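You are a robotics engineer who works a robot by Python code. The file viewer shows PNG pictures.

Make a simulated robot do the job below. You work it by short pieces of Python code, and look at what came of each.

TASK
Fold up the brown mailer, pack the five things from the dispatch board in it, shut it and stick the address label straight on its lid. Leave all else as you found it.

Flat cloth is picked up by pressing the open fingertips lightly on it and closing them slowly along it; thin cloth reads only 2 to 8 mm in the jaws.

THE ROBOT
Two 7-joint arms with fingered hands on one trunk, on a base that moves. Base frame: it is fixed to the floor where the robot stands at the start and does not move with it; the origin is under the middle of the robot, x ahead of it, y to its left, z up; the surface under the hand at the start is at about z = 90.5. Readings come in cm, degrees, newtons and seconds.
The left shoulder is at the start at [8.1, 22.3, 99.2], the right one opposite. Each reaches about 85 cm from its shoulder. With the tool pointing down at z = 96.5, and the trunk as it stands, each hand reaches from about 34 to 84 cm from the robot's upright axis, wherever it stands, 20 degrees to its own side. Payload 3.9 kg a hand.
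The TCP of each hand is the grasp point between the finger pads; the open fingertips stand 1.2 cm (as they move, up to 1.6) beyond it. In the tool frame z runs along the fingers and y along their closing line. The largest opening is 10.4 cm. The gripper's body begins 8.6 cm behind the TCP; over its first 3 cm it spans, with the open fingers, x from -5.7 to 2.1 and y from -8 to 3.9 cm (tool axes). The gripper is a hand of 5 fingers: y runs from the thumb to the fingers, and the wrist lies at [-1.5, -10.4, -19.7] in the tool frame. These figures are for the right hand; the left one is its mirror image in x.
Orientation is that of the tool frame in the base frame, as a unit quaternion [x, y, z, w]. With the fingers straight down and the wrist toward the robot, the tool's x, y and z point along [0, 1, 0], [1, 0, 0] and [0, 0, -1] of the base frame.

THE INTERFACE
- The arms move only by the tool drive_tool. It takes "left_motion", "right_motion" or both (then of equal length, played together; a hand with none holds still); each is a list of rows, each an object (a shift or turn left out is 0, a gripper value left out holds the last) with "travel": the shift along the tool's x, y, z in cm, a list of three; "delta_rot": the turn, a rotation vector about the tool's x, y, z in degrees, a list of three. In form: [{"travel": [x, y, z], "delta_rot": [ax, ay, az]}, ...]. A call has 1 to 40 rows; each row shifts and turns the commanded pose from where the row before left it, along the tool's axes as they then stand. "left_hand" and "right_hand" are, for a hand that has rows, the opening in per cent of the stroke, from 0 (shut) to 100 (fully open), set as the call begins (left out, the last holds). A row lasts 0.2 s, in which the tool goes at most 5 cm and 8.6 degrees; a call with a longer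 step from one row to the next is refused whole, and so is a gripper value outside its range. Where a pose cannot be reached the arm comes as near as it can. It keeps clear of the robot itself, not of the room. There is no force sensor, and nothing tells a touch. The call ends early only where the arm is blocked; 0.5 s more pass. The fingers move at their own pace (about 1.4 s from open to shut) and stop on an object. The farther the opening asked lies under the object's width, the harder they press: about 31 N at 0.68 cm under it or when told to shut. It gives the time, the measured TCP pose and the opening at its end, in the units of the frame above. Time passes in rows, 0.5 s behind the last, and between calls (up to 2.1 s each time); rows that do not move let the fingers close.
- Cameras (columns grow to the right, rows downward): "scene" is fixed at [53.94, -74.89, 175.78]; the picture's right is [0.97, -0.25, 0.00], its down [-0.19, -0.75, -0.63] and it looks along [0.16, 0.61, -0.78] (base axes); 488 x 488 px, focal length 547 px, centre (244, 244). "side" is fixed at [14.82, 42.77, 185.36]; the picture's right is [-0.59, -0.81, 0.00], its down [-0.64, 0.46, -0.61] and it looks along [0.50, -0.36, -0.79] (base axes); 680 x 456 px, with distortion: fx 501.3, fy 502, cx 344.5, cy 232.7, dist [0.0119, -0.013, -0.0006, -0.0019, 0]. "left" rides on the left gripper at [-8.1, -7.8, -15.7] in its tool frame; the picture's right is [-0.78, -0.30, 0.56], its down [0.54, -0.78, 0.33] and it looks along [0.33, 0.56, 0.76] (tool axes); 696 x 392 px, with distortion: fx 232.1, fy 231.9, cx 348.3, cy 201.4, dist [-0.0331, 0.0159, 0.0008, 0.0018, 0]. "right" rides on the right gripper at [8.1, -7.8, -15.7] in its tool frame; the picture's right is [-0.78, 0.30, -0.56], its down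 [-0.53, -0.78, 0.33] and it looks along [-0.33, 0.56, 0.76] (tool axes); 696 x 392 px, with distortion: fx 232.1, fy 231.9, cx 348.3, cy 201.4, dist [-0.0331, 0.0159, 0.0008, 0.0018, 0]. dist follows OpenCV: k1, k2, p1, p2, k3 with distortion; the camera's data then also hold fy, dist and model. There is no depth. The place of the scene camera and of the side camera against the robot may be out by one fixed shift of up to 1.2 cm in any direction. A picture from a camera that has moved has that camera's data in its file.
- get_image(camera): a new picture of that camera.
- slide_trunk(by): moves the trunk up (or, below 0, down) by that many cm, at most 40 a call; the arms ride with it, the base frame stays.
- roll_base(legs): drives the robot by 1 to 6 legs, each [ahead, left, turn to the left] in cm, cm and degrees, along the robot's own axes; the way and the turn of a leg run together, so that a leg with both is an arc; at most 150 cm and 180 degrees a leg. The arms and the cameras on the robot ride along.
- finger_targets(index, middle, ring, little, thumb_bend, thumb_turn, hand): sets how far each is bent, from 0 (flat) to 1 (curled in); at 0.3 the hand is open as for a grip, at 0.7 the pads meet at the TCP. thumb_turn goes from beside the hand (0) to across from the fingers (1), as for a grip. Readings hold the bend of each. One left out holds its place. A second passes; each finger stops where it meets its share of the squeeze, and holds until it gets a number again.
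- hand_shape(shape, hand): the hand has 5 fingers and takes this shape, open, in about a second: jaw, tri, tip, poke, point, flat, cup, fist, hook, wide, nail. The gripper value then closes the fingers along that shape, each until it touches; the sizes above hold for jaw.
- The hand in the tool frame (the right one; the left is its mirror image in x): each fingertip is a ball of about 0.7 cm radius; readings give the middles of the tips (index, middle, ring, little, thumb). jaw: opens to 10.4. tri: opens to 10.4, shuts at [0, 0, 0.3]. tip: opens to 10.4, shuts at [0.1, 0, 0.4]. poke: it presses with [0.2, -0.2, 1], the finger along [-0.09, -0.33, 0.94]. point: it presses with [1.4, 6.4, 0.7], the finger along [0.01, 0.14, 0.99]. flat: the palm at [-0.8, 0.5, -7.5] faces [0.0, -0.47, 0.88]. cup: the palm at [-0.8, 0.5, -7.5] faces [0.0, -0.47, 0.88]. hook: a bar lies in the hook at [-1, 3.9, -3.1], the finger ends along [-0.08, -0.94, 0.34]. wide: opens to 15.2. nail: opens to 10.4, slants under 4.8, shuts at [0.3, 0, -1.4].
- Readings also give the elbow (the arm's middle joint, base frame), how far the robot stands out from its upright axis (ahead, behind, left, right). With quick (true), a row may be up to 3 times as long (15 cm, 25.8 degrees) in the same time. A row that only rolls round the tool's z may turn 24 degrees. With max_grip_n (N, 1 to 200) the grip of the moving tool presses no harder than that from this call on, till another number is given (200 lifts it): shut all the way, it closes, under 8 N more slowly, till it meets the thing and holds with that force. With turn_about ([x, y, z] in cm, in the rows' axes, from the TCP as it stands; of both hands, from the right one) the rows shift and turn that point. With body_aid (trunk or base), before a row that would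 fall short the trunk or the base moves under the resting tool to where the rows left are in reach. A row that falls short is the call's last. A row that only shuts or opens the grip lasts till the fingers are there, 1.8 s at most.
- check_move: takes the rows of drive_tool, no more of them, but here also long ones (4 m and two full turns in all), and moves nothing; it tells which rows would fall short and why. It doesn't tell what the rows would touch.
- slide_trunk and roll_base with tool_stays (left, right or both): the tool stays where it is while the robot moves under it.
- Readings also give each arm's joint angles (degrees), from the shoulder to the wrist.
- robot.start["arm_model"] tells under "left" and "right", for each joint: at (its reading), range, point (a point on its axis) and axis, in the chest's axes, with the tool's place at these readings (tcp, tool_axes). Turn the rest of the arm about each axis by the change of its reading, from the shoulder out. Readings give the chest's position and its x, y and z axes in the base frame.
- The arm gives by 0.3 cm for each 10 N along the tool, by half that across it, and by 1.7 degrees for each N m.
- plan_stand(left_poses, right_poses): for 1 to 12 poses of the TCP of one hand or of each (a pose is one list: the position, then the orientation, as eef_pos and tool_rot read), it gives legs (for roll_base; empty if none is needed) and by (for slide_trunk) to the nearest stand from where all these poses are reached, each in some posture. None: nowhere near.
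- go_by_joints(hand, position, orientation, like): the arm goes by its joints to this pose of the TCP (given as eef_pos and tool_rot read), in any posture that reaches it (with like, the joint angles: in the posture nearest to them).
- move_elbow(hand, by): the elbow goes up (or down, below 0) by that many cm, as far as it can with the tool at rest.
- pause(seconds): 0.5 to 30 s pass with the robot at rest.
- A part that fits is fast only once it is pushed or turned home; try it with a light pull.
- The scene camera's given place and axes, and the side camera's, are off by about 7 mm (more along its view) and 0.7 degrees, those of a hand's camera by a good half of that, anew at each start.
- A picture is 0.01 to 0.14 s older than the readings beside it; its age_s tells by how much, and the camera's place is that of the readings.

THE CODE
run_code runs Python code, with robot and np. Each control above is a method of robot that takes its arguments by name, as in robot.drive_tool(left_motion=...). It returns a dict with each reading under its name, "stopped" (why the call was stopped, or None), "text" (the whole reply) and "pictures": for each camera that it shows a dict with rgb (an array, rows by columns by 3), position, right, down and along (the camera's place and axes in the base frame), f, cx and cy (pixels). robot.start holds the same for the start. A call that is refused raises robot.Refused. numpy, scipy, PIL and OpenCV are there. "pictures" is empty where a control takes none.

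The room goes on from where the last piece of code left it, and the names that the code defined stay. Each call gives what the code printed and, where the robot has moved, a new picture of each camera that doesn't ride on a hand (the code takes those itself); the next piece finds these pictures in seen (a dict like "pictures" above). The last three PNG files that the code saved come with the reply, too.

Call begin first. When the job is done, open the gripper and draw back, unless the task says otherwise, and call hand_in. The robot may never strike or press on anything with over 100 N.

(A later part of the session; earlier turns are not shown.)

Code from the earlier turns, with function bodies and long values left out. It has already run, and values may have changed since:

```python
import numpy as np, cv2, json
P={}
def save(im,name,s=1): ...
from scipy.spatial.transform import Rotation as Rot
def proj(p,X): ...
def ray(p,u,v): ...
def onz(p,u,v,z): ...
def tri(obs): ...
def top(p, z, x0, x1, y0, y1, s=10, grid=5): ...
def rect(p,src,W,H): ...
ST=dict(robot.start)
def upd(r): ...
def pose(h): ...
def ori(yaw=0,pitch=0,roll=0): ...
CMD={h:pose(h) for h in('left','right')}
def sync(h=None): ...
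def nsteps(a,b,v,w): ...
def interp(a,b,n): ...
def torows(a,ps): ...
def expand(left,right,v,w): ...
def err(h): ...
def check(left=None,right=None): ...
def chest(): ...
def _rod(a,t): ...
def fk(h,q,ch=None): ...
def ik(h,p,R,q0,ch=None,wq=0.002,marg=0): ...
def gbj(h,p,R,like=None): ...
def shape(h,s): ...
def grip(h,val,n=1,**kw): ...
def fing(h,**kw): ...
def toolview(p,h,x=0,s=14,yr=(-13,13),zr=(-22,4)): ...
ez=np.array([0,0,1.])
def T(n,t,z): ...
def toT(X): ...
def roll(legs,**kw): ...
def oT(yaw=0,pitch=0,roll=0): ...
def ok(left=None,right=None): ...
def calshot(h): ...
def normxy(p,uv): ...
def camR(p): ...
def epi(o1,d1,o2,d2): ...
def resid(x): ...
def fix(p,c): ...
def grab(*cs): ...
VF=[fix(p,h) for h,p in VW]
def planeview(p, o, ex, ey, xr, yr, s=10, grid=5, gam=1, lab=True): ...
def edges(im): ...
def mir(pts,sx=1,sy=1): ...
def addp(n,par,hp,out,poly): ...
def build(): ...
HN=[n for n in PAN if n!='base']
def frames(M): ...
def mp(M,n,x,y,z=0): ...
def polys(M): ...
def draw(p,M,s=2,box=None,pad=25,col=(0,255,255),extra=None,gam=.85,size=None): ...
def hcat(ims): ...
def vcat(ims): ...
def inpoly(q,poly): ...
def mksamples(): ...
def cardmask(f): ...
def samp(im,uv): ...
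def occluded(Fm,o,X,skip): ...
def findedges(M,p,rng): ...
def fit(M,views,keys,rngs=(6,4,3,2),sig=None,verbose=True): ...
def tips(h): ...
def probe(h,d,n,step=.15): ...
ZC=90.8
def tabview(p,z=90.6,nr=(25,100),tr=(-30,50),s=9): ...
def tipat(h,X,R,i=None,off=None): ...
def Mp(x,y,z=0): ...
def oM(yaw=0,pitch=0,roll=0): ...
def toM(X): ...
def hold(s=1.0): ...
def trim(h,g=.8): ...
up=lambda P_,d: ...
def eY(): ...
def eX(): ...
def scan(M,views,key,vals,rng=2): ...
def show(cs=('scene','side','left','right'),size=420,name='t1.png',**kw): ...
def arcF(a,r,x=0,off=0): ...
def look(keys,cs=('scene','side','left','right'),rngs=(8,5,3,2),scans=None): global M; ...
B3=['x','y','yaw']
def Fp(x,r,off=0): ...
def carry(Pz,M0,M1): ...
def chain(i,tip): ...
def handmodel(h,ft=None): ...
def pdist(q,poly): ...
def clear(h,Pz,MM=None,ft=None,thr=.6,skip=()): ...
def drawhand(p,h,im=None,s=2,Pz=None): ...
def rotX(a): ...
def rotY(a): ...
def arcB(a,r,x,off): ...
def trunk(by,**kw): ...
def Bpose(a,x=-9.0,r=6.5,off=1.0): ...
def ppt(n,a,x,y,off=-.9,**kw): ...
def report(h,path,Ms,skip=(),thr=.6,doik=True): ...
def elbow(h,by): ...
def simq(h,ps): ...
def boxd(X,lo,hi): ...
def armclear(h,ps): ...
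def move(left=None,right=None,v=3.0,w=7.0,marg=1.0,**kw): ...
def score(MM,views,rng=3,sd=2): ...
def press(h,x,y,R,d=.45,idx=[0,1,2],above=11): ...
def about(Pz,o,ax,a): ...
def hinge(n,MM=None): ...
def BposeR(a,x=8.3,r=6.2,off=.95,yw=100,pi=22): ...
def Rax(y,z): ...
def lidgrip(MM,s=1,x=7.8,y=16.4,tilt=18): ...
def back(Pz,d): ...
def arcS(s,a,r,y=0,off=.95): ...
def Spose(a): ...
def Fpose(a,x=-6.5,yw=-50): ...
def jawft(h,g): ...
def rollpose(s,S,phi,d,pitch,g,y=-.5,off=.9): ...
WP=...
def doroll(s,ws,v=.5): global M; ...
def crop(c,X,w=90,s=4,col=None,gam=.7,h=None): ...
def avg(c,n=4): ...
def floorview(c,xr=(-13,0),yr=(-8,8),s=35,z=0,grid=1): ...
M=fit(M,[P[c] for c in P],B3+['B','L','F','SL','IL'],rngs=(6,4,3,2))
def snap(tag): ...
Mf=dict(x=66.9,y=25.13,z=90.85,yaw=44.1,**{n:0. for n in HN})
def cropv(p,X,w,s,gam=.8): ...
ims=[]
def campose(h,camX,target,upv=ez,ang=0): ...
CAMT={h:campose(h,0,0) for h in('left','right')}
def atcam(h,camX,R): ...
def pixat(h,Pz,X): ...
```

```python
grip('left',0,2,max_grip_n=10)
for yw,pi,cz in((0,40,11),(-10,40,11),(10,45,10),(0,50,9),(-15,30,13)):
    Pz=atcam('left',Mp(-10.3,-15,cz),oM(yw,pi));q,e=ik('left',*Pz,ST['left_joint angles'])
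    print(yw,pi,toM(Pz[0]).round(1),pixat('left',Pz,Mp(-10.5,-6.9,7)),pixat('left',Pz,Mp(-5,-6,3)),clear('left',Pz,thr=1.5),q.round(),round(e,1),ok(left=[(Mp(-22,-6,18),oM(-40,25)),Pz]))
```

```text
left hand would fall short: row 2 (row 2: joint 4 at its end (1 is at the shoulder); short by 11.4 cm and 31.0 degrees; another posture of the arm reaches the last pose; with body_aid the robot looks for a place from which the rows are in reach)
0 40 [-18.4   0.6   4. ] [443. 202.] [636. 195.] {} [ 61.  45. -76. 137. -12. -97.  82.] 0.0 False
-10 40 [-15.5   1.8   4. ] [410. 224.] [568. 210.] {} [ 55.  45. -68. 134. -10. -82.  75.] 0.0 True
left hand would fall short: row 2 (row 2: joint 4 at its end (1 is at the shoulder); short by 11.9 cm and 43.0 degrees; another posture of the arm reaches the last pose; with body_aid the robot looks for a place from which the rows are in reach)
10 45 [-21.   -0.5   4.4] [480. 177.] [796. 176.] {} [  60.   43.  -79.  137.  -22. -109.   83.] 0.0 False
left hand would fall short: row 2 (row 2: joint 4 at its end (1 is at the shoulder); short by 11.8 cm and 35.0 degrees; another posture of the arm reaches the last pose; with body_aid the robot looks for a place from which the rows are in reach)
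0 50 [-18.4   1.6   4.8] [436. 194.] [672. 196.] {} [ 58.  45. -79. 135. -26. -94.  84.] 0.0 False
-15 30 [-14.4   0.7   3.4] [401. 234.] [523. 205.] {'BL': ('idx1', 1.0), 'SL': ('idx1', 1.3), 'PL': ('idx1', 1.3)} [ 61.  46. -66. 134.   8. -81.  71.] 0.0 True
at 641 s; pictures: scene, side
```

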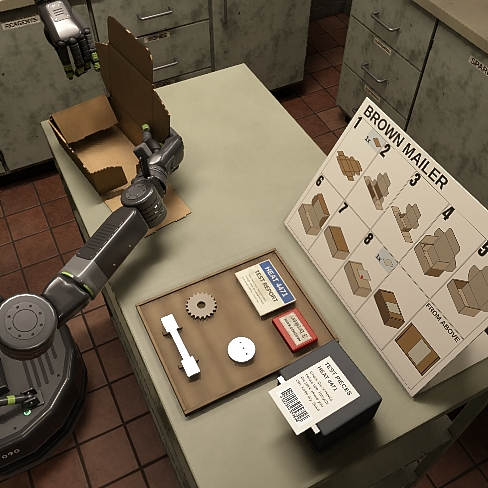

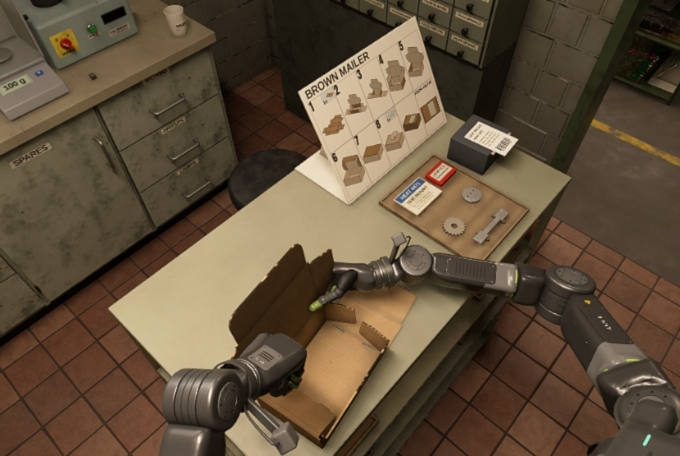

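```python
Pz=atcam('left',Mp(-10.5,-14,10),oM(-10,40))
path=[(Mp(-20,-4,17),oM(-50,20)),(Mp(-20,-2,12),oM(-25,32)),Pz]
def pathclear(h,path,thr=.8,MM=None,skip=()):
    out={}
    for Pq in expand(*((path,None) if h=='left' else (None,path)),1.5,5)[h]:
        for k,v in clear(h,Pq,MM,thr=thr,skip=skip).items():
            if k not in out or v[1]<out[k][1]: out[k]=v
    return out
print(pathclear('left',path));assert ok(left=path)
move(left=path,v=2)
avg('left',4);grab('scene','side','right')
M=fit(M,[P[c] for c in P],B3+['F','SL','PL','IL'],rngs=(6,4,3,2))
def frontview(c,y=-6.9,xr=(-14,-3),zr=(-1,10),s=60,grid=1): return planeview(P[c],Mp(0,y,0),eX(),ez,xr,zr,s,grid,gam=.6)
save(hcat([frontview('left',grid=0),frontview('left')]),'t1.png')
```

```text
{}
left [44.63 39.13 93.76] err [-0.27 -0.06 -0.06] 0.3 w 0.0 q [ 82  48 -98 132  -6 -83  95]
fit 922 0.5 {'x': 47.67, 'y': 23.55, 'yaw': 20.9, 'F': 83.1, 'SL': 84.6, 'PL': 68.4, 'IL': 65.5}
at 645 s; pictures: scene, side, t1.png
```

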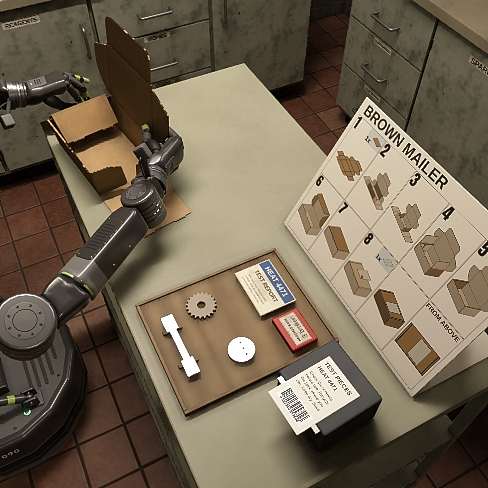

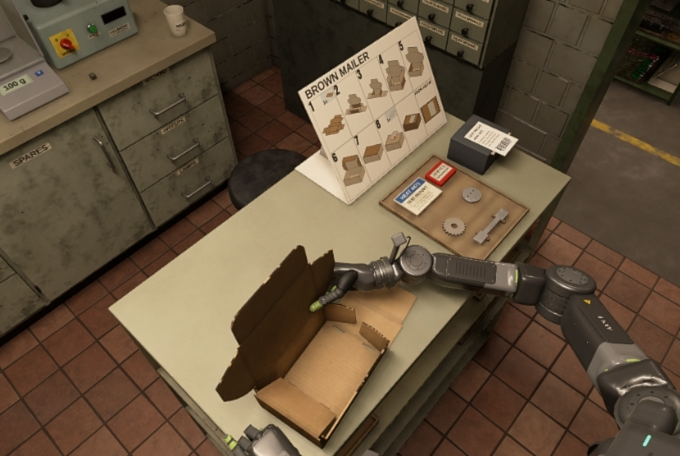

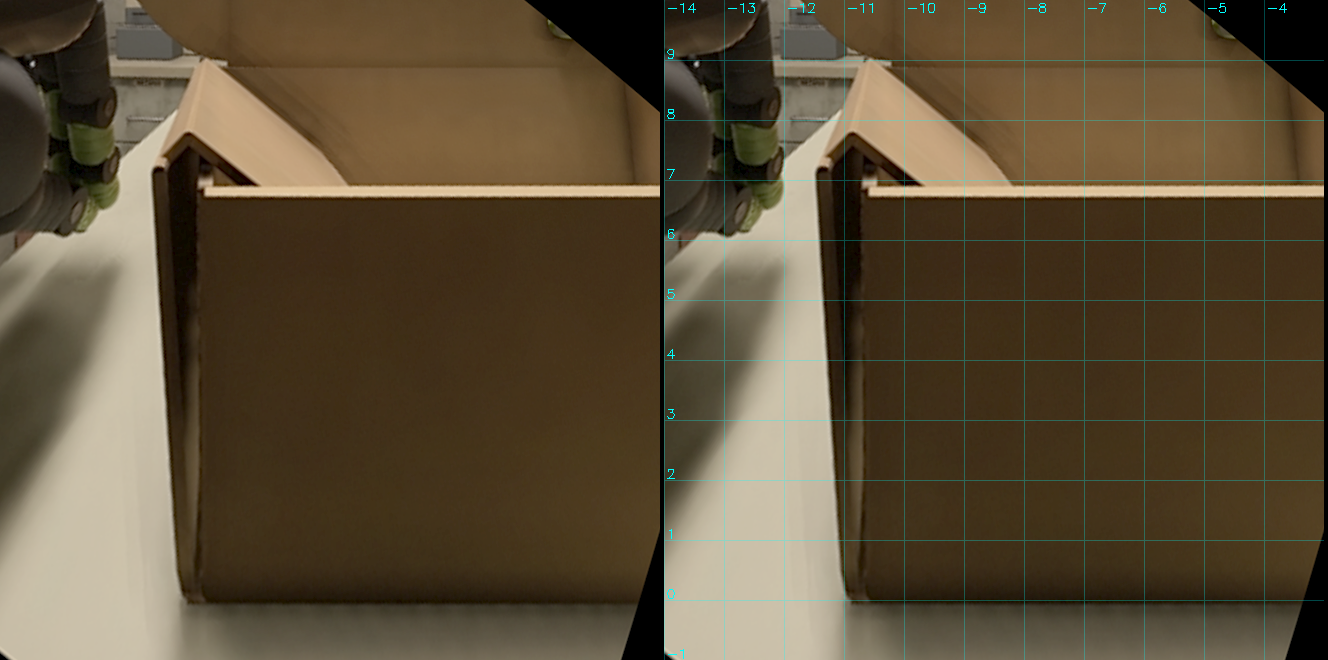

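```python
R=oM(-10,35)
A=Mp(-10.85,0.5,7.8)
def apexpose(dz): 
    f=np.array(ST['left_fingertips']);return tipat('left',A+ez*(.62+dz),R,off=(f[0]+f[1])/2)
print(clear('left',apexpose(0),thr=1))
path=[up(CMD['left'],8),apexpose(3)]
assert ok(left=path+[apexpose(-1)])
move(left=path,v=1.5);trim('left')
ims=[]
for dz in(.3,-.3,-.7,-1.1):
    move(left=apexpose(dz),v=.3,quiet=True);avg('left',2);grab('scene','side','right')
    MM=fit(M,[P[c] for c in P],B3+['F','B','SL','IL'],rngs=(6,4,3,2))
    print(dz,err('left'),toM(tips('left'))[[0,1,4]].round(2).tolist());ims.append(frontview('left',xr=(-13.5,-7.5),zr=(3,11),s=60,grid=0))
save(hcat(ims),'t1.png')
```

```text
{'SL': ('thumb2', 0.2), 'PL': ('thumb2', -0.4), 'IL': ('thumb2', -0.4)}
left [ 44.25  33.45 102.32] err [ 0.2  -0.08 -0.1 ] 0.4 w 0.0 q [ 94  37 -87 134  19 -96  90]
fit 942 0.5 {'x': 47.75, 'y': 23.66, 'yaw': 20.8, 'F': 82.3, 'B': 85.9, 'SL': 85.9, 'IL': 65.5}
0.3 (array([-0.06, -0.17,  0.14]), 0.3) [[-9.87, 0.24, 8.83], [-11.51, 0.53, 8.86], [-10.62, -0.24, 8.5]]
fit 954 0.49 {'x': 47.7, 'y': 23.61, 'yaw': 20.8, 'F': 81.4, 'B': 86.2, 'SL': 86.0, 'IL': 65.2}
-0.3 (array([-0.25, -0.16,  0.59]), 0.3) [[-9.92, 0.12, 8.7], [-11.58, 0.56, 8.76], [-10.73, -0.25, 8.46]]
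fit 931 0.48 {'x': 47.73, 'y': 23.6, 'yaw': 20.8, 'F': 82.0, 'B': 86.6, 'SL': 85.8, 'IL': 65.8}
-0.7 (array([-0.17, -0.13,  0.88]), 0.6) [[-9.89, 0.25, 8.65], [-11.63, 0.53, 8.64], [-10.74, -0.26, 8.54]]
fit 918 0.49 {'x': 47.82, 'y': 23.61, 'yaw': 20.6, 'F': 81.5, 'B': 86.7, 'SL': 85.9, 'IL': 63.6}
-1.1 (array([-0.28, -0.25,  1.05]), 0.9) [[-9.83, 0.13, 8.34], [-11.55, 0.38, 8.45], [-10.8, -0.36, 8.48]]
at 652 s; pictures: scene, side, t1.png
```

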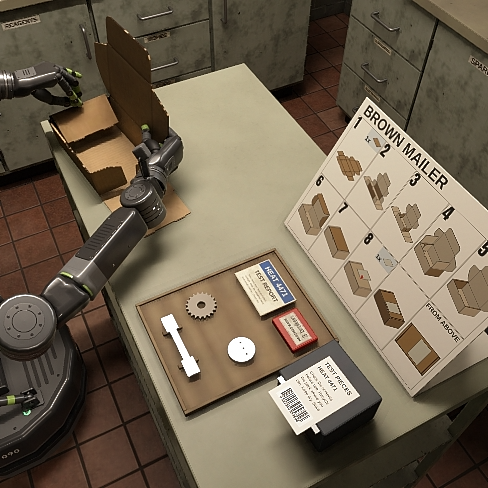

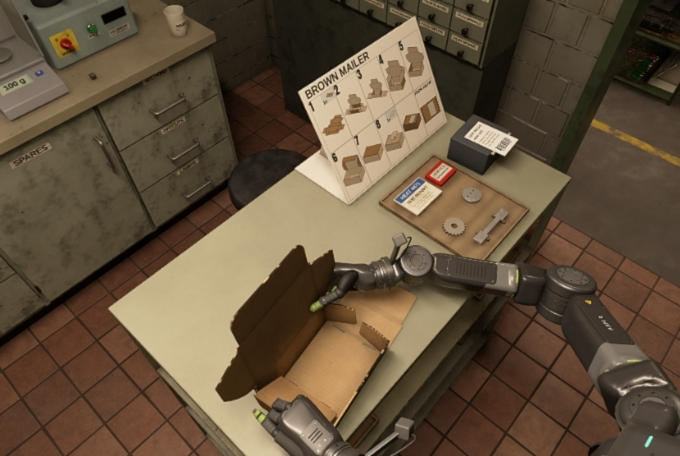

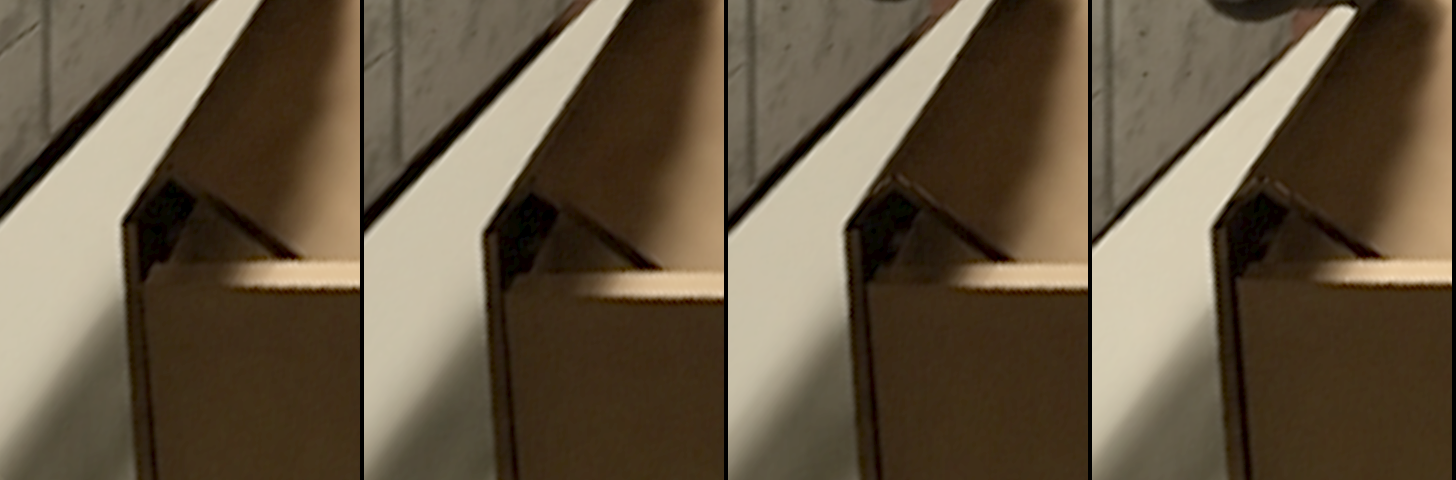

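```python
ims=[]
for dx in(.5,.4,.4):
    move(left=(CMD['left'][0]+eX()*dx+ez*.05,None),v=.2,quiet=True);avg('left',2);grab('scene','side','right')
    M=fit(M,[P[c] for c in P],B3+['F','B','SL','IL'],rngs=(6,4,3,2))
    print(err('left'),toM(tips('left'))[[0,1,4]].round(2).tolist());ims.append(frontview('left',xr=(-13.5,-6.5),zr=(3,11),s=60,grid=0))
save(hcat(ims),'t1.png')
```

```text
fit 898 0.5 {'x': 47.77, 'y': 23.61, 'yaw': 20.7, 'F': 82.2, 'B': 86.6, 'SL': 88.0, 'IL': 77.3}
(array([-0.27, -0.17,  0.81]), 0.7) [[-9.51, -0.07, 8.28], [-11.1, 0.25, 8.26], [-10.34, -0.48, 8.29]]
fit 919 0.5 {'x': 47.83, 'y': 23.6, 'yaw': 20.7, 'F': 82.4, 'B': 86.6, 'SL': 89.3, 'IL': 87.1}
(array([-0.18, -0.02,  0.8 ]), 0.8) [[-9.25, 0.0, 8.32], [-10.83, 0.32, 8.31], [-10.08, -0.41, 8.33]]
fit 930 0.5 {'x': 47.83, 'y': 23.58, 'yaw': 20.7, 'F': 82.7, 'B': 86.2, 'SL': 89.8, 'IL': 87.7}
(array([-0.29, -0.03,  0.71]), 0.5) [[-8.71, -0.22, 8.12], [-10.49, 0.24, 8.26], [-9.66, -0.64, 8.1]]
at 655 s; pictures: scene, side, t1.png
```

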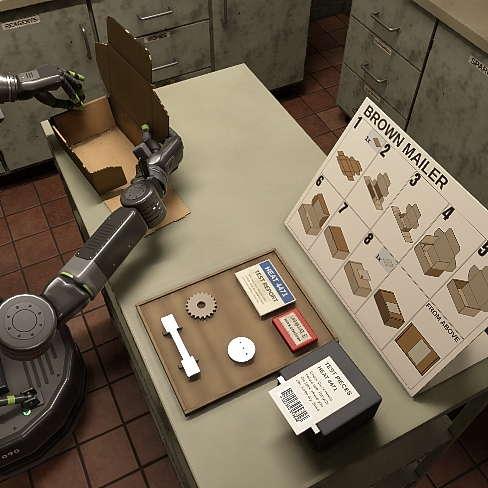

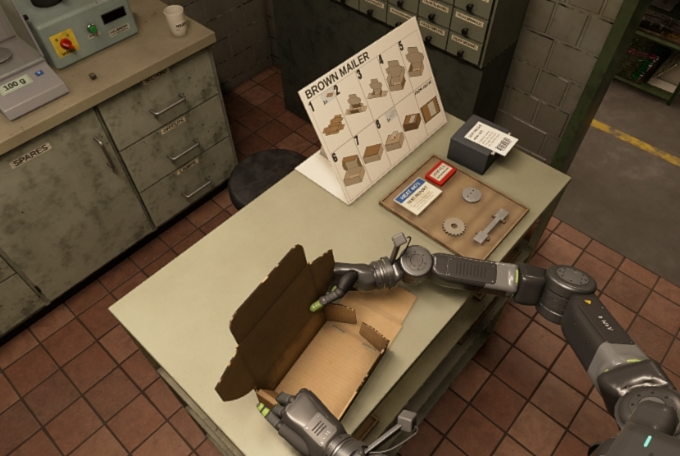

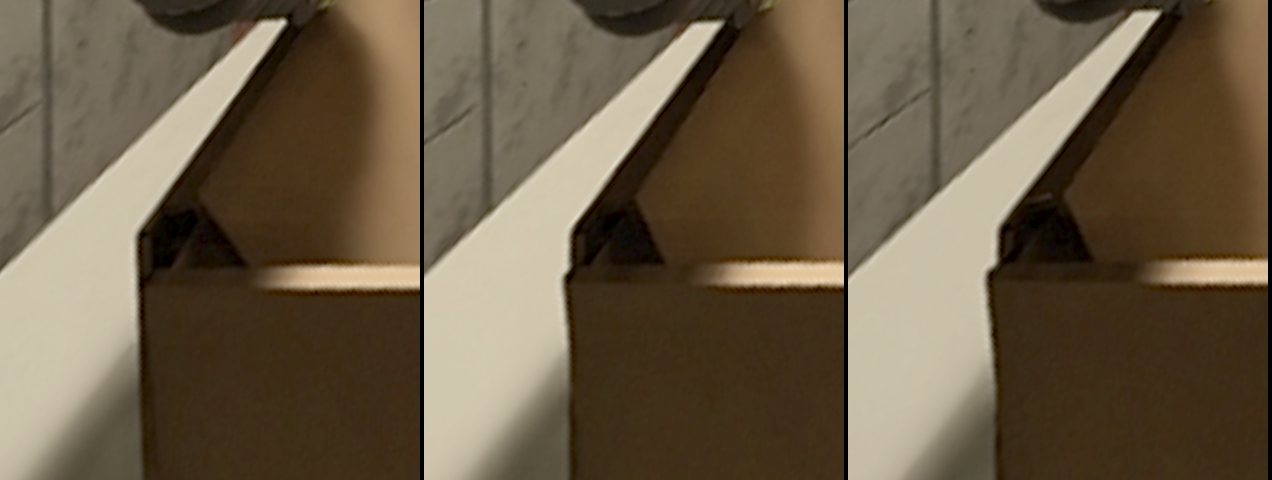

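```python
ims=[]
for dx,dz in((-.15,-.35),(0,-.35)):
    move(left=(CMD['left'][0]+eX()*dx+ez*dz,None),v=.2,quiet=True);avg('left',3);grab('scene','side','right')
    M=fit(M,[P[c] for c in P],B3+['F','B','SL','IL'],rngs=(6,4,3,2))
    print(err('left'),toM(tips('left'))[[0,1,4]].round(2).tolist());ims.append(planeview(P['left'],Mp(0,-6.7,0),eX(),ez,(-12.5,-7.5),(5,10),100,0,gam=.45))
ims.append(crop('right',Mp(-9,0,4),125,4,gam=.6))
save(hcat(ims),'t1.png')
```

```text
fit 913 0.49 {'x': 47.82, 'y': 23.6, 'yaw': 20.7, 'F': 82.6, 'B': 86.5, 'SL': 89.7, 'IL': 91.4}
(array([-0.21, -0.05,  0.98]), 0.9) [[-8.88, -0.02, 8.14], [-10.57, 0.3, 8.19], [-9.74, -0.47, 8.12]]
fit 916 0.5 {'x': 47.81, 'y': 23.62, 'yaw': 20.7, 'F': 82.8, 'B': 86.7, 'SL': 89.4, 'IL': 94.8}
(array([-0.19, -0.11,  1.14]), 1.1) [[-8.76, -0.09, 7.92], [-10.46, 0.38, 7.99], [-9.69, -0.53, 8.06]]
at 657 s; pictures: scene, side, t1.png
```

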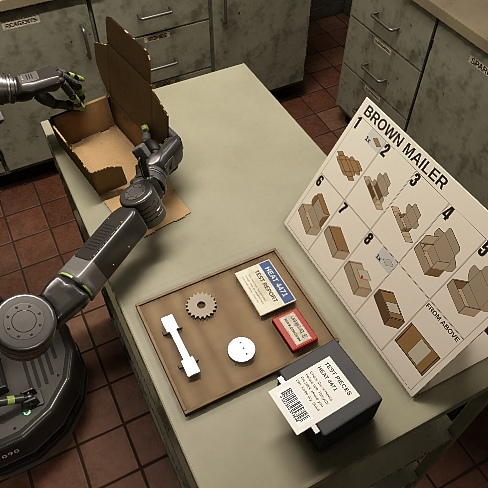

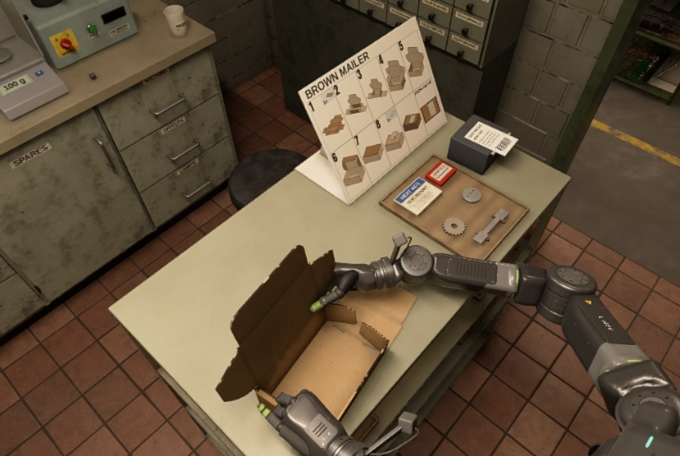

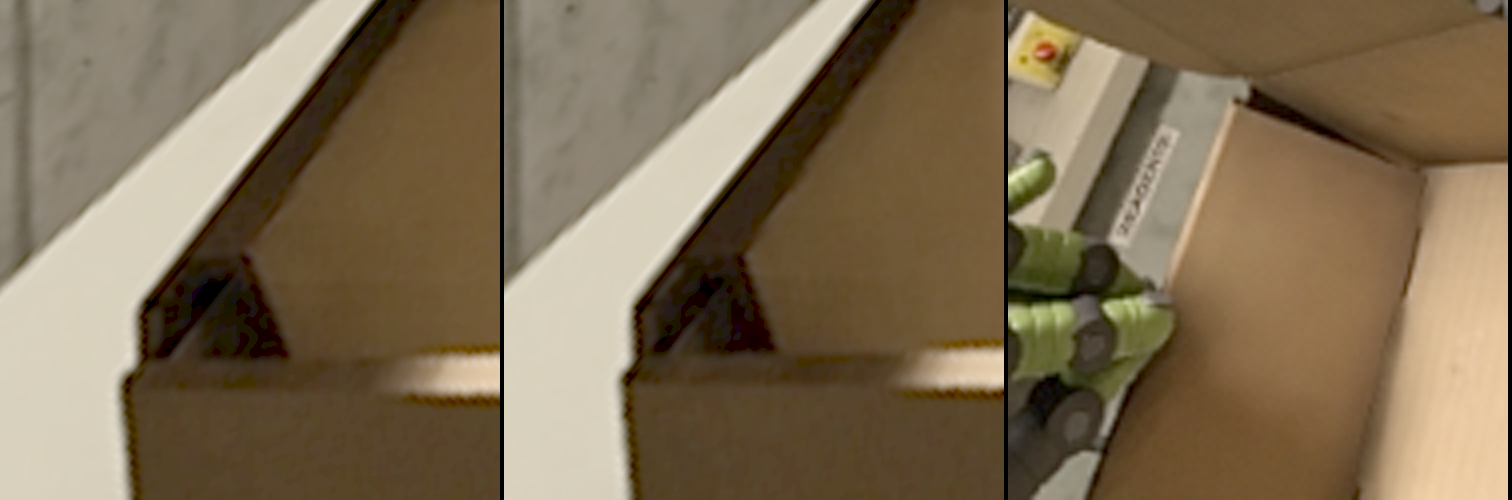

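```python
M.update(PL=88,IL=76)
move(right=up(CMD['right'],.4),v=.3,quiet=True)
o,ax=hinge('B');G=CMD['right']
move(right=about(G,o,ax,-4),v=.3,w=1.5,rh=40,quiet=True);hold(.5)
move(right=back(CMD['right'],12),v=1.5,quiet=True)
look(B3+['B','L','F','SL','IL'],rngs=(6,4,3,2))
move(right=(Mp(22,-2,20),oM(80,15)),quiet=True)
shape('right','point');fing('right',index=0.0);hold(.7)
R=oM(82,-6)
def footpose(x,z=1.3,y=-1.3): return tipat('right',Mp(x,y,z),R,0)
path=[footpose(-2,13),footpose(-5,4),footpose(-7),footpose(-9.3)]
report('right',path,[M]*4,thr=1)
print(ok(right=path),pathclear('right',path[:3]))
```

```text
fit 1043 0.49 {'x': 47.75, 'y': 23.64, 'yaw': 21.0, 'B': 85.5, 'L': -2.8, 'F': 83.9, 'SL': 92.3, 'IL': 76.6}
[ 91  32 -63  83 103 -90 -37] 0.0 {}
[ 83  31 -68  87  97 -80 -37] 0.0 {}
[ 81  29 -70  87  95 -77 -36] 0.0 {'base': ('idx2', 0.6), 'IL': ('idx2', 0.5), 'table': ('idx2', 0.8)}
[ 82  27 -72  87  95 -75 -34] 0.0 {'base': ('idx2', 0.6), 'SL': ('idx2', 0.6), 'IL': ('idx2', -0.7), 'table': ('idx2', 0.8)}
True {'base': ('idx2', 0.6), 'IL': ('idx2', 0.5), 'table': ('idx2', 0.8)}
at 669 s; pictures: scene, side
```

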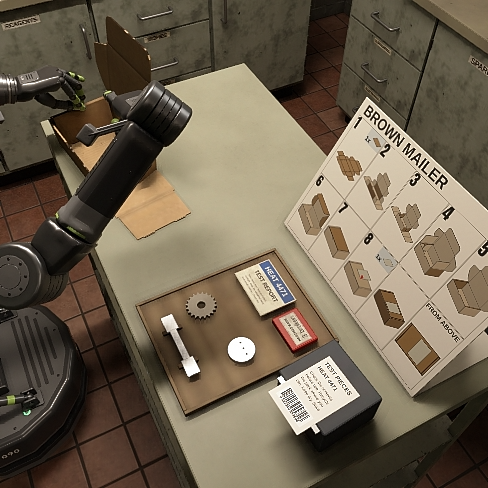

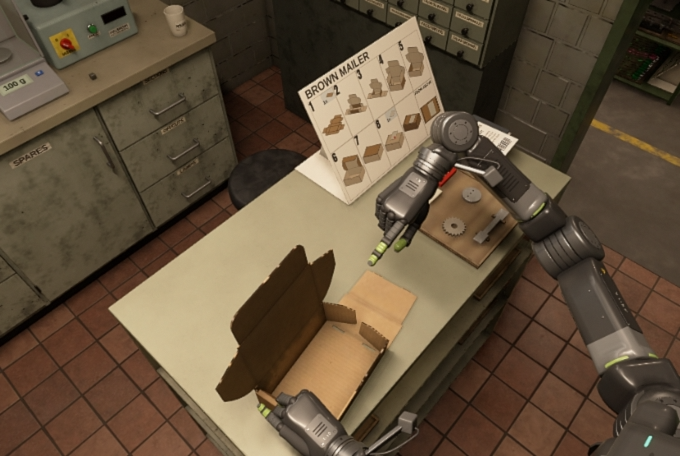

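```python
move(right=path[0],quiet=True);trim('right');move(right=path[1],v=1.5,quiet=True);trim('right',.5)
ims=[]
for x in(-7.2,-8.3,-9.0,-9.6):
    move(right=footpose(x),v=.3,quiet=True);avg('right',2);avg('left',2)
    print(x,err('right'),toM(tips('right'))[0].round(2),err('left'),toM(tips('left'))[[1,4]].round(2).tolist())
    ims.append(vcat([floorview('right',xr=(-13,-4),yr=(-8,8),s=36,grid=2),planeview(P['left'],Mp(0,-6.7,0),eX(),ez,(-12.5,-7.5),(6,9),65,0,gam=.45)]))
save(hcat(ims),'t1.png')
```

```text
-7.2 (array([ 0.19, -0.16, -0.17]), 0.2) [-6.99 -1.2   1.11] (array([-0.15, -0.09,  1.09]), 1.2) [[-10.42, 0.53, 7.93], [-9.66, -0.39, 8.01]]
-8.3 (array([ 0.23, -0.6 , -0.03]), 0.8) [-7.45 -1.26  1.05] (array([-0.19, -0.01,  1.28]), 1.3) [[-10.52, 0.52, 8.13], [-9.75, -0.4, 8.2]]
-9.0 (array([ 0.42, -0.62,  0.12]), 1.0) [-8.03 -1.05  1.55] (array([-0.2 ,  0.08,  1.14]), 1.4) [[-10.61, 0.54, 7.99], [-9.92, -0.32, 7.84]]
-9.6 (array([ 0.45, -0.84,  0.17]), 1.1) [-8.76 -0.98  1.57] (array([-0.24,  0.26,  1.16]), 1.6) [[-10.94, 0.75, 8.15], [-10.06, -0.45, 7.66]]
at 679 s; pictures: scene, side, t1.png
```

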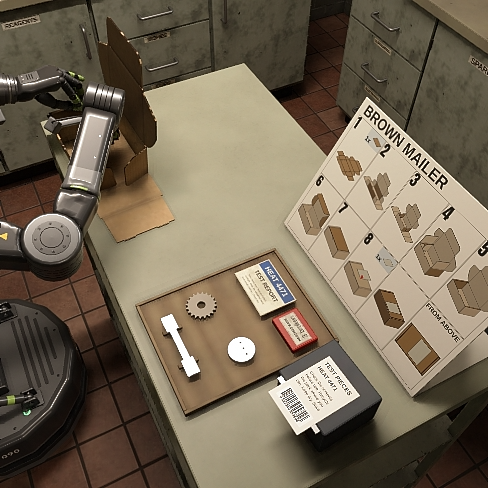

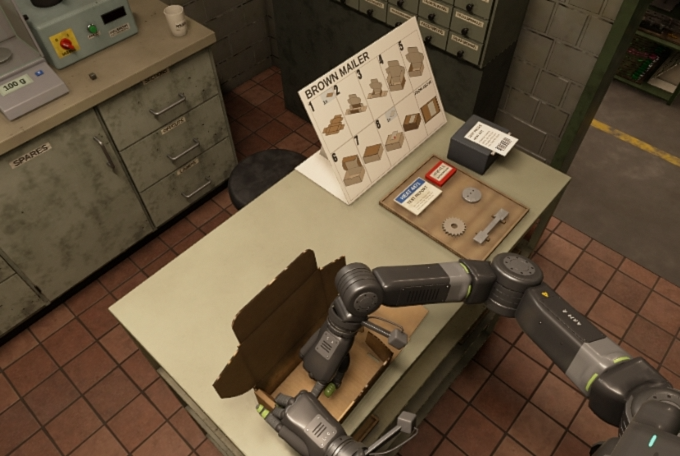

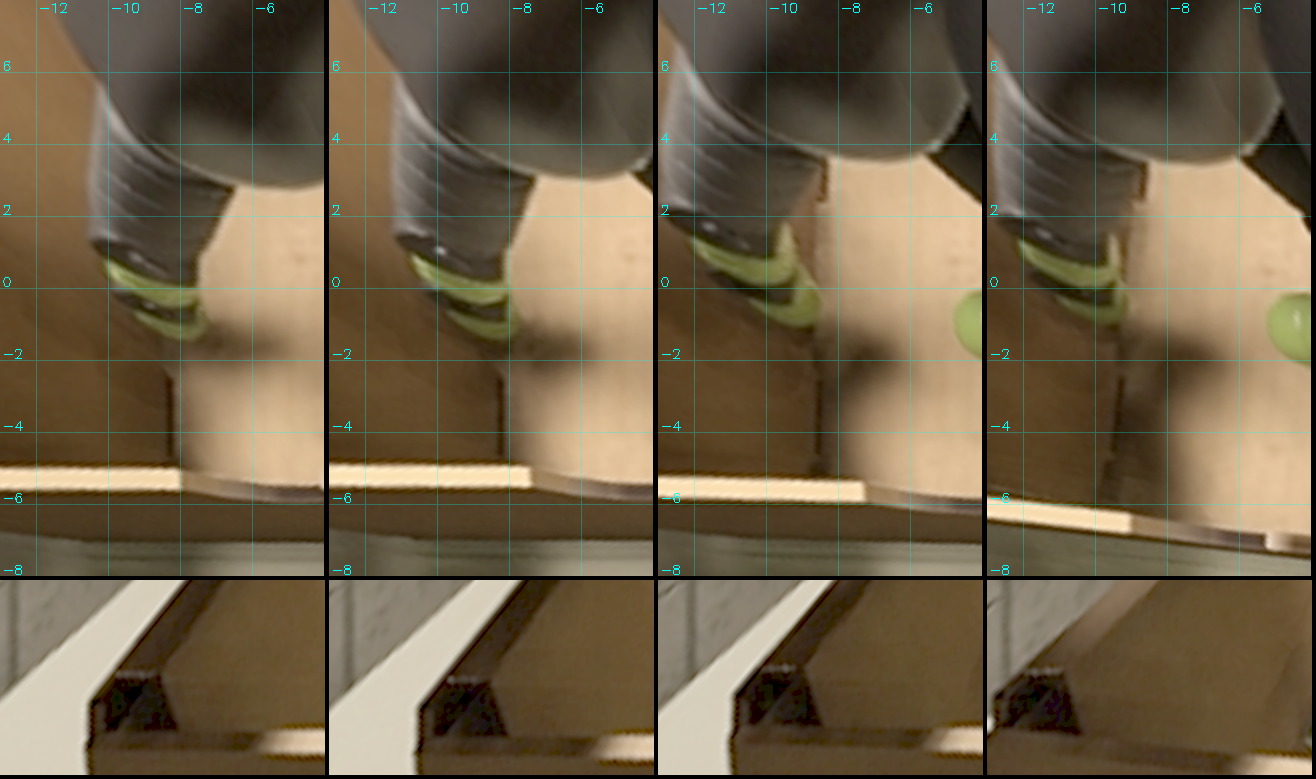

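```python
move(right=[footpose(-5,4),footpose(0,15)],v=1.5,quiet=True)
move(right=(Mp(18,-8,22),oM(70,10)),quiet=True)
move(left=up(CMD['left'],1.3),v=.3,quiet=True)
move(left=up(CMD['left'],4),v=1,quiet=True)
M['yaw']-=6;M['x']-=.3;M['y']+=1
look(B3+['B','L'],rngs=(14,10,6,4))
look(B3+['B','L','F','SL','IL'],rngs=(6,4,3,2));print(toT(Mp(0,0)),M['yaw']-12.4)
show()
```

```text
fit 725 0.76 {'x': 46.62, 'y': 25.12, 'yaw': 14.7, 'B': 105.8, 'L': -20.7}
fit 632 0.45 {'x': 46.47, 'y': 25.0, 'yaw': 14.9, 'B': 105.4, 'L': -20.6, 'F': 84.3, 'SL': 91.0, 'IL': 88.4}
[50.75411106 14.43938788 90.8       ] 2.5016957214342206
at 687 s; pictures: scene, side, t1.png
```

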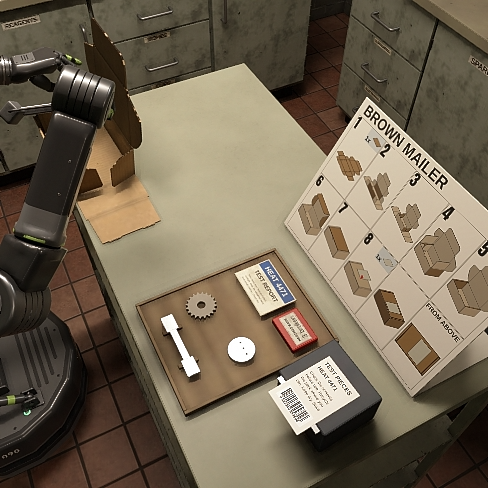

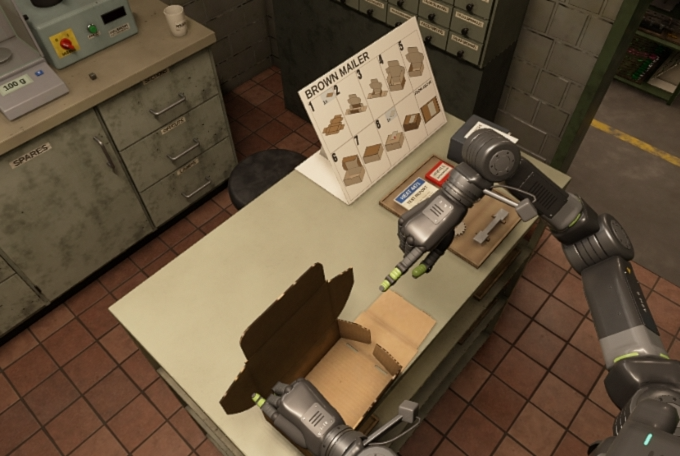

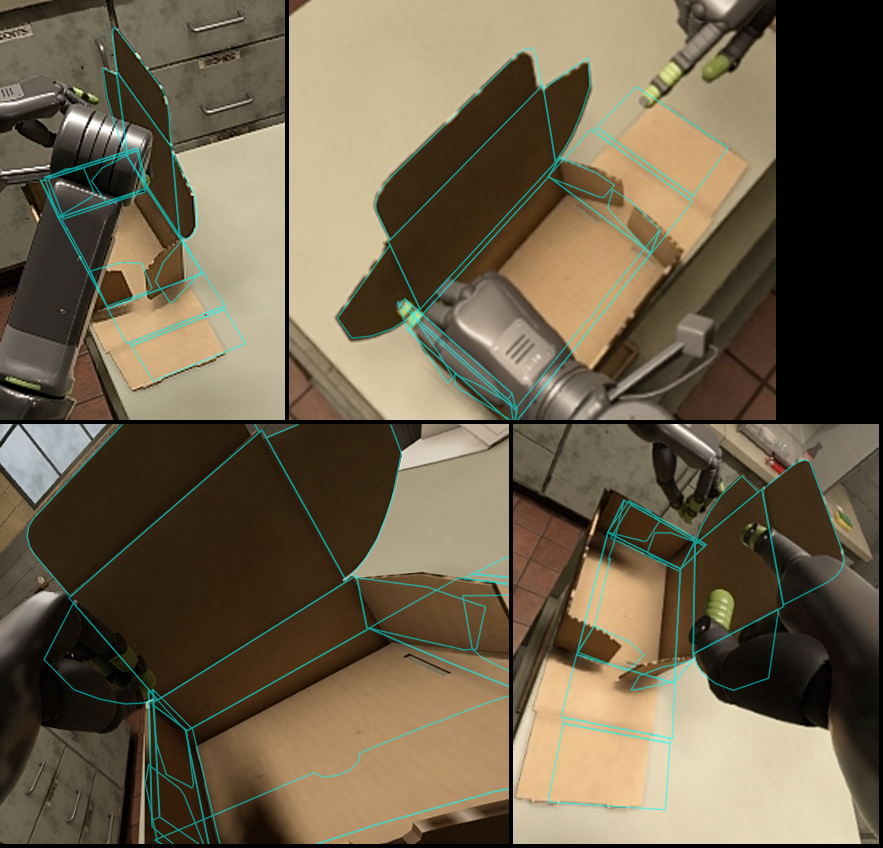

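```python
def initIR(a,b,c='scene'):
    a=onz(P[c],*a,ZC);b=onz(P[c],*b,ZC);d=(b-a)/np.linalg.norm(b-a)
    M['yaw']=np.degrees(np.arctan2(d[1],d[0]));c=(a+b)/2-25.8*np.array([d[1],-d[0],0]);M['x'],M['y']=c[:2]
initIR((106,244),(161,220));M.update(B=84,L=-1,F=83,SL=88,PL=80,IL=75)
look(B3,rngs=(12,8,5,3))
look(B3+['B','L','F','SL','IL','FR','BR'],rngs=(6,4,3,2));print(toT(Mp(0,0)),M['yaw']-12.4)
show(('side','left'))
```

```text
fit 1089 0.6 {'x': 43.69, 'y': 24.44, 'yaw': 14.7}
fit 1072 0.48 {'x': 43.76, 'y': 24.4, 'yaw': 14.6, 'B': 83.9, 'L': 0.8, 'F': 83.4, 'SL': 88.2, 'IL': 77.8, 'FR': 81.8, 'BR': 70.4}
[47.97408371 14.43196329 90.8       ] 2.1662129555301117
at 687 s; pictures: t1.png
```

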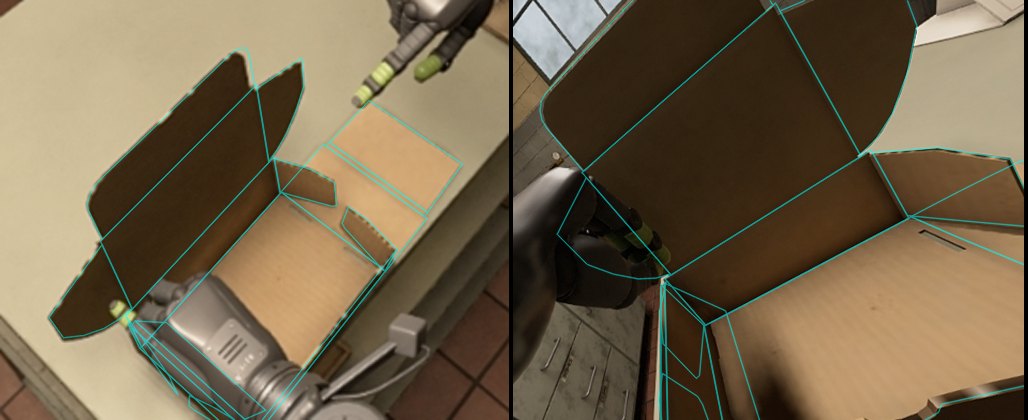

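```python
print(ST['left_fingertips'],clear('left',pose('left'),thr=1.5))
path=[(CMD['left'][0]-eY()*4+ez*2,CMD['left'][1]),(Mp(-12,-3,15),oM(-55,15)),(Mp(-10.3,-1.2,12),oM(-90,4))]
print(pathclear('left',path));assert ok(left=path)
move(left=path,v=2)
shape('left','jaw');grip('left',52,2);hold(.8);trim('left')
look(B3+['B','L','F','SL','IL'],rngs=(4,3,2))
R=oM(-90,3)
Pz=(Mp(-10.0,-.8,1.75),R)
print(pathclear('left',[(Mp(-9.3,-.8,9),R),(Mp(-9.6,-.8,3),R),Pz]))
```

```text
[[-0.53, 0.25, 0.45], [1.15, 0.44, 0.39], [2.75, 0.21, -0.13], [4.26, 4.33, -1.3], [0.17, -0.34, 0.1]] {}
{}
left [ 39.82  33.97 102.96] err [-0.18 -0.09  0.16] 0.2 w 0.0 q [ 97  46 -75 101 116 -71 -32]
fit 1208 0.47 {'x': 43.76, 'y': 24.39, 'yaw': 14.6, 'B': 83.6, 'L': 1.3, 'F': 83.5, 'SL': 88.3, 'IL': 75.4}
{'FL': ('thumb2', 0.4), 'IL': ('mid2', -0.1), 'base': ('idx2', 0.8), 'table': ('thumb2', 0.7)}
at 694 s; pictures: scene, side
```

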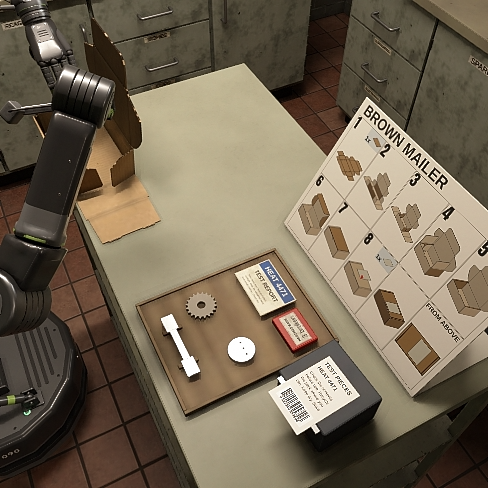

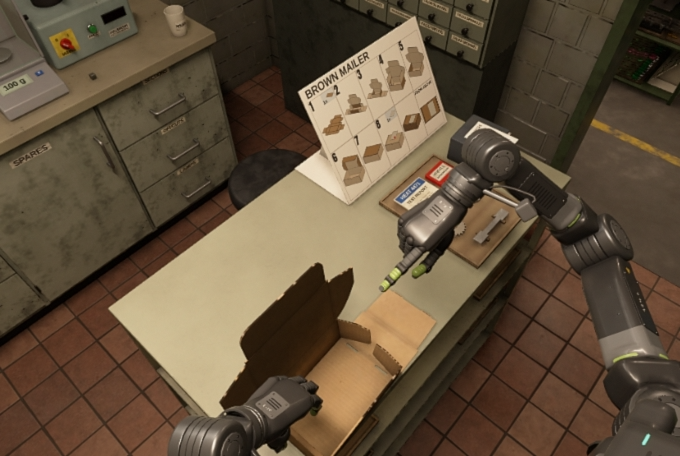

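```python
move(left=[(Mp(-9.3,-.8,9),R),(Mp(-9.4,-.8,3),R),(Mp(-9.5,-.8,1.75),R)],v=1,quiet=True)
RV=oM(45,5)
Vw=tipat('right',Mp(-1.5,-2.5,9.5),RV,0)
print(pathclear('right',[Vw]));assert ok(right=Vw)
move(right=Vw,v=2,quiet=True)
move(left=Pz,lh=32,v=.2,quiet=True)
move(left=(Mp(-10.35,-.8,1.75),R),lh=20,v=.2,max_grip_n=8,quiet=True)
ims=[]
def snap(tag):
    print(tag,err('left'),ST['left_width'],toM(tips('left'))[[0,1,2,4]].round(1).tolist())
    avg('right',2);ims.append(crop('right',Mp(-9,-2,4),130,3.6,gam=.55))
grip('left',0,4,max_grip_n=10);snap(10)
grip('left',0,4,max_grip_n=20);snap(20)
grip('left',0,5,max_grip_n=60);snap(31)
save(hcat(ims),'t1.png')
```

```text
{}
10 (array([ 0.13,  0.05, -0.05]), 0.5) 0.89 [[-9.4, -1.3, 1.4], [-9.5, 0.5, 1.5], [-9.6, 2.0, 1.8], [-11.7, -0.8, 1.4]]
20 (array([ 0.13,  0.05, -0.04]), 0.5) 0.4 [[-9.6, -1.3, 1.4], [-9.6, 0.4, 1.3], [-9.6, 2.1, 1.8], [-11.5, -0.8, 1.4]]
31 (array([ 0.14,  0.04, -0.04]), 0.4) 0.31 [[-9.6, -1.3, 1.4], [-9.7, 0.2, 1.5], [-9.9, 2.0, 1.8], [-11.3, -0.8, 1.5]]
at 707 s; pictures: scene, side, t1.png
```

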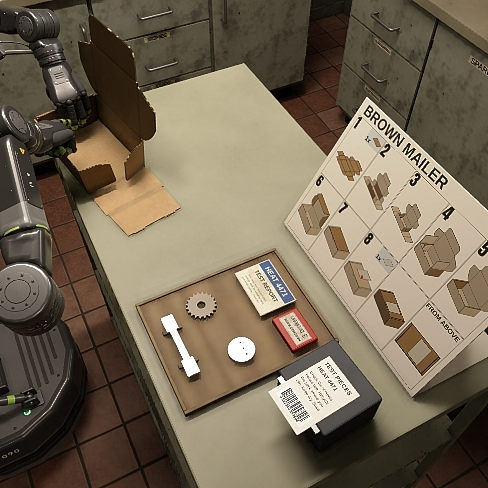

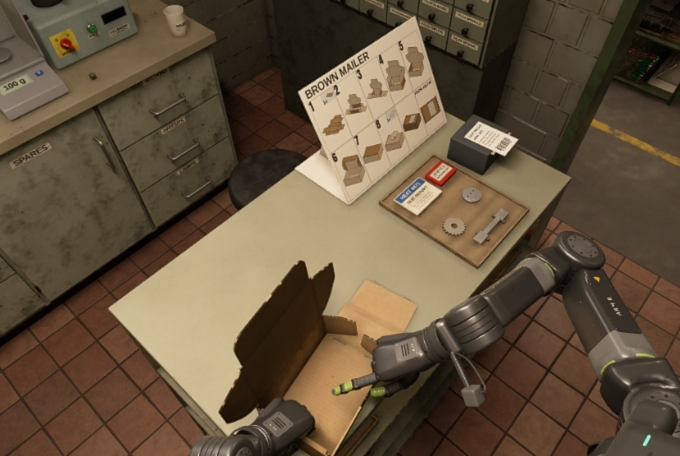

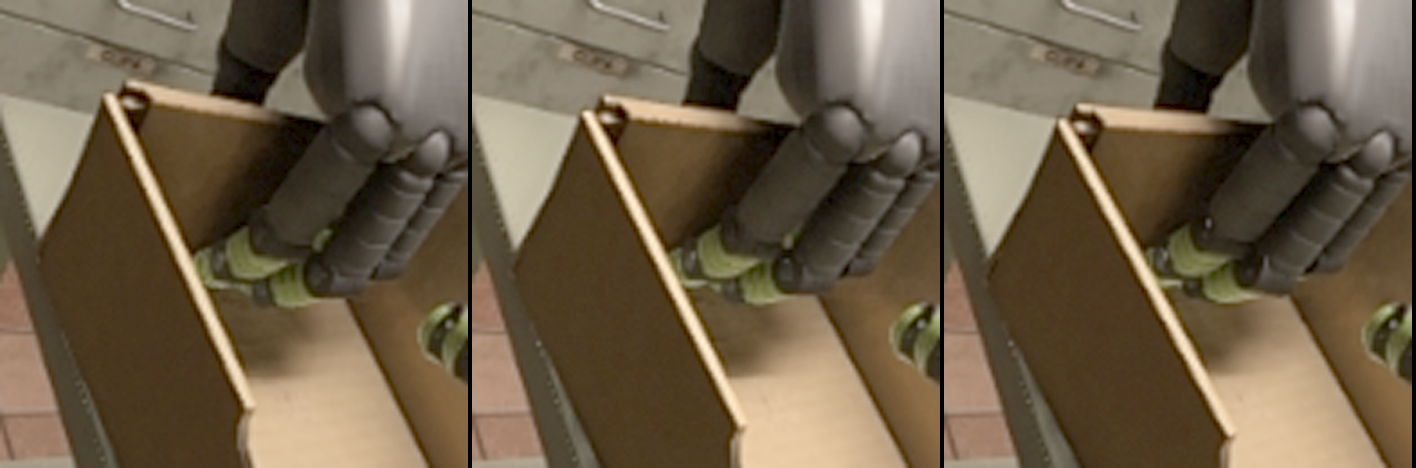

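```python
import inspect
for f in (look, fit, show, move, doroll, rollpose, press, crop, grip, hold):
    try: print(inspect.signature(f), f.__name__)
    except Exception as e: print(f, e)
print(M)
print(WP)
print(ST.keys())
print(pose('left'), pose('right'))
```

```text
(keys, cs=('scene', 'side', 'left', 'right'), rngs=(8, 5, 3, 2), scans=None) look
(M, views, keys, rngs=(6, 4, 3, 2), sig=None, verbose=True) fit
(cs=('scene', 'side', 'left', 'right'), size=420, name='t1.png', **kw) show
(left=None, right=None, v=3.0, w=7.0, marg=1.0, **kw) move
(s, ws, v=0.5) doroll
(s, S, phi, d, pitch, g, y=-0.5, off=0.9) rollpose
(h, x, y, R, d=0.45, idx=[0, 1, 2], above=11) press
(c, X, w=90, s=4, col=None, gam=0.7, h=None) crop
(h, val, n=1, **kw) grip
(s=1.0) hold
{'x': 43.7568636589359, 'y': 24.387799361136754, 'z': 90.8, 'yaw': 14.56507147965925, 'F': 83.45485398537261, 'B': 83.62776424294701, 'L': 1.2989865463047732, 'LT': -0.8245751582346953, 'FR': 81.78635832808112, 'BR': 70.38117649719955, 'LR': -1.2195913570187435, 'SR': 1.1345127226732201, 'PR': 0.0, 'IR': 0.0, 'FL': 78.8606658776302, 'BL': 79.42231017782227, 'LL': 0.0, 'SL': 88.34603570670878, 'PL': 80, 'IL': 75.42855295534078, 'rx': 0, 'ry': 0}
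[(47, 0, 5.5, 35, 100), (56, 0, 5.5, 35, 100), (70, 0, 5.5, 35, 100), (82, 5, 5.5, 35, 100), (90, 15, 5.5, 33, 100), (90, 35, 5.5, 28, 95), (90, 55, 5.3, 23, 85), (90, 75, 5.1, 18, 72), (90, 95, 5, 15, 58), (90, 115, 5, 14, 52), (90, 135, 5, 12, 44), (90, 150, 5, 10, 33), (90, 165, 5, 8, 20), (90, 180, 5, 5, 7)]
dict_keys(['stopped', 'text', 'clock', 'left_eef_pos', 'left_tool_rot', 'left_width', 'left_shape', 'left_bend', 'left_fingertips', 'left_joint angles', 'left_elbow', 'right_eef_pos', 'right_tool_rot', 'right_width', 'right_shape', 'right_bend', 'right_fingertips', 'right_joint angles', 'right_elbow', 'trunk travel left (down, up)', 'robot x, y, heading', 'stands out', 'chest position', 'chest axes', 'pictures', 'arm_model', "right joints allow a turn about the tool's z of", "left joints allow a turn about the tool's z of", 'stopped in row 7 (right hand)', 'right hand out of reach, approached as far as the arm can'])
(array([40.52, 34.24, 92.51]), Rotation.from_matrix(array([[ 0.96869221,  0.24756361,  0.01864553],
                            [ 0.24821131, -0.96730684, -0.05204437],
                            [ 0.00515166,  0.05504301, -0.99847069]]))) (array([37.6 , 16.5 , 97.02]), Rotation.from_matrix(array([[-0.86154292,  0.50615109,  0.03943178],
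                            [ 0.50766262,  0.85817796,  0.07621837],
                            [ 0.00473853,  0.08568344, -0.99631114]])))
at 707 s; pictures: none, as the robot has not moved
```

```python
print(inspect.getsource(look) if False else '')
grab('scene','side','left','right')
save(hcat([P['scene']['rgb'],P['side']['rgb']]),'a.png',1.5)
save(vcat([P['left']['rgb'],P['right']['rgb']]),'b.png',1.5)
```

```text
at 707 s; pictures: a.png, b.png
```

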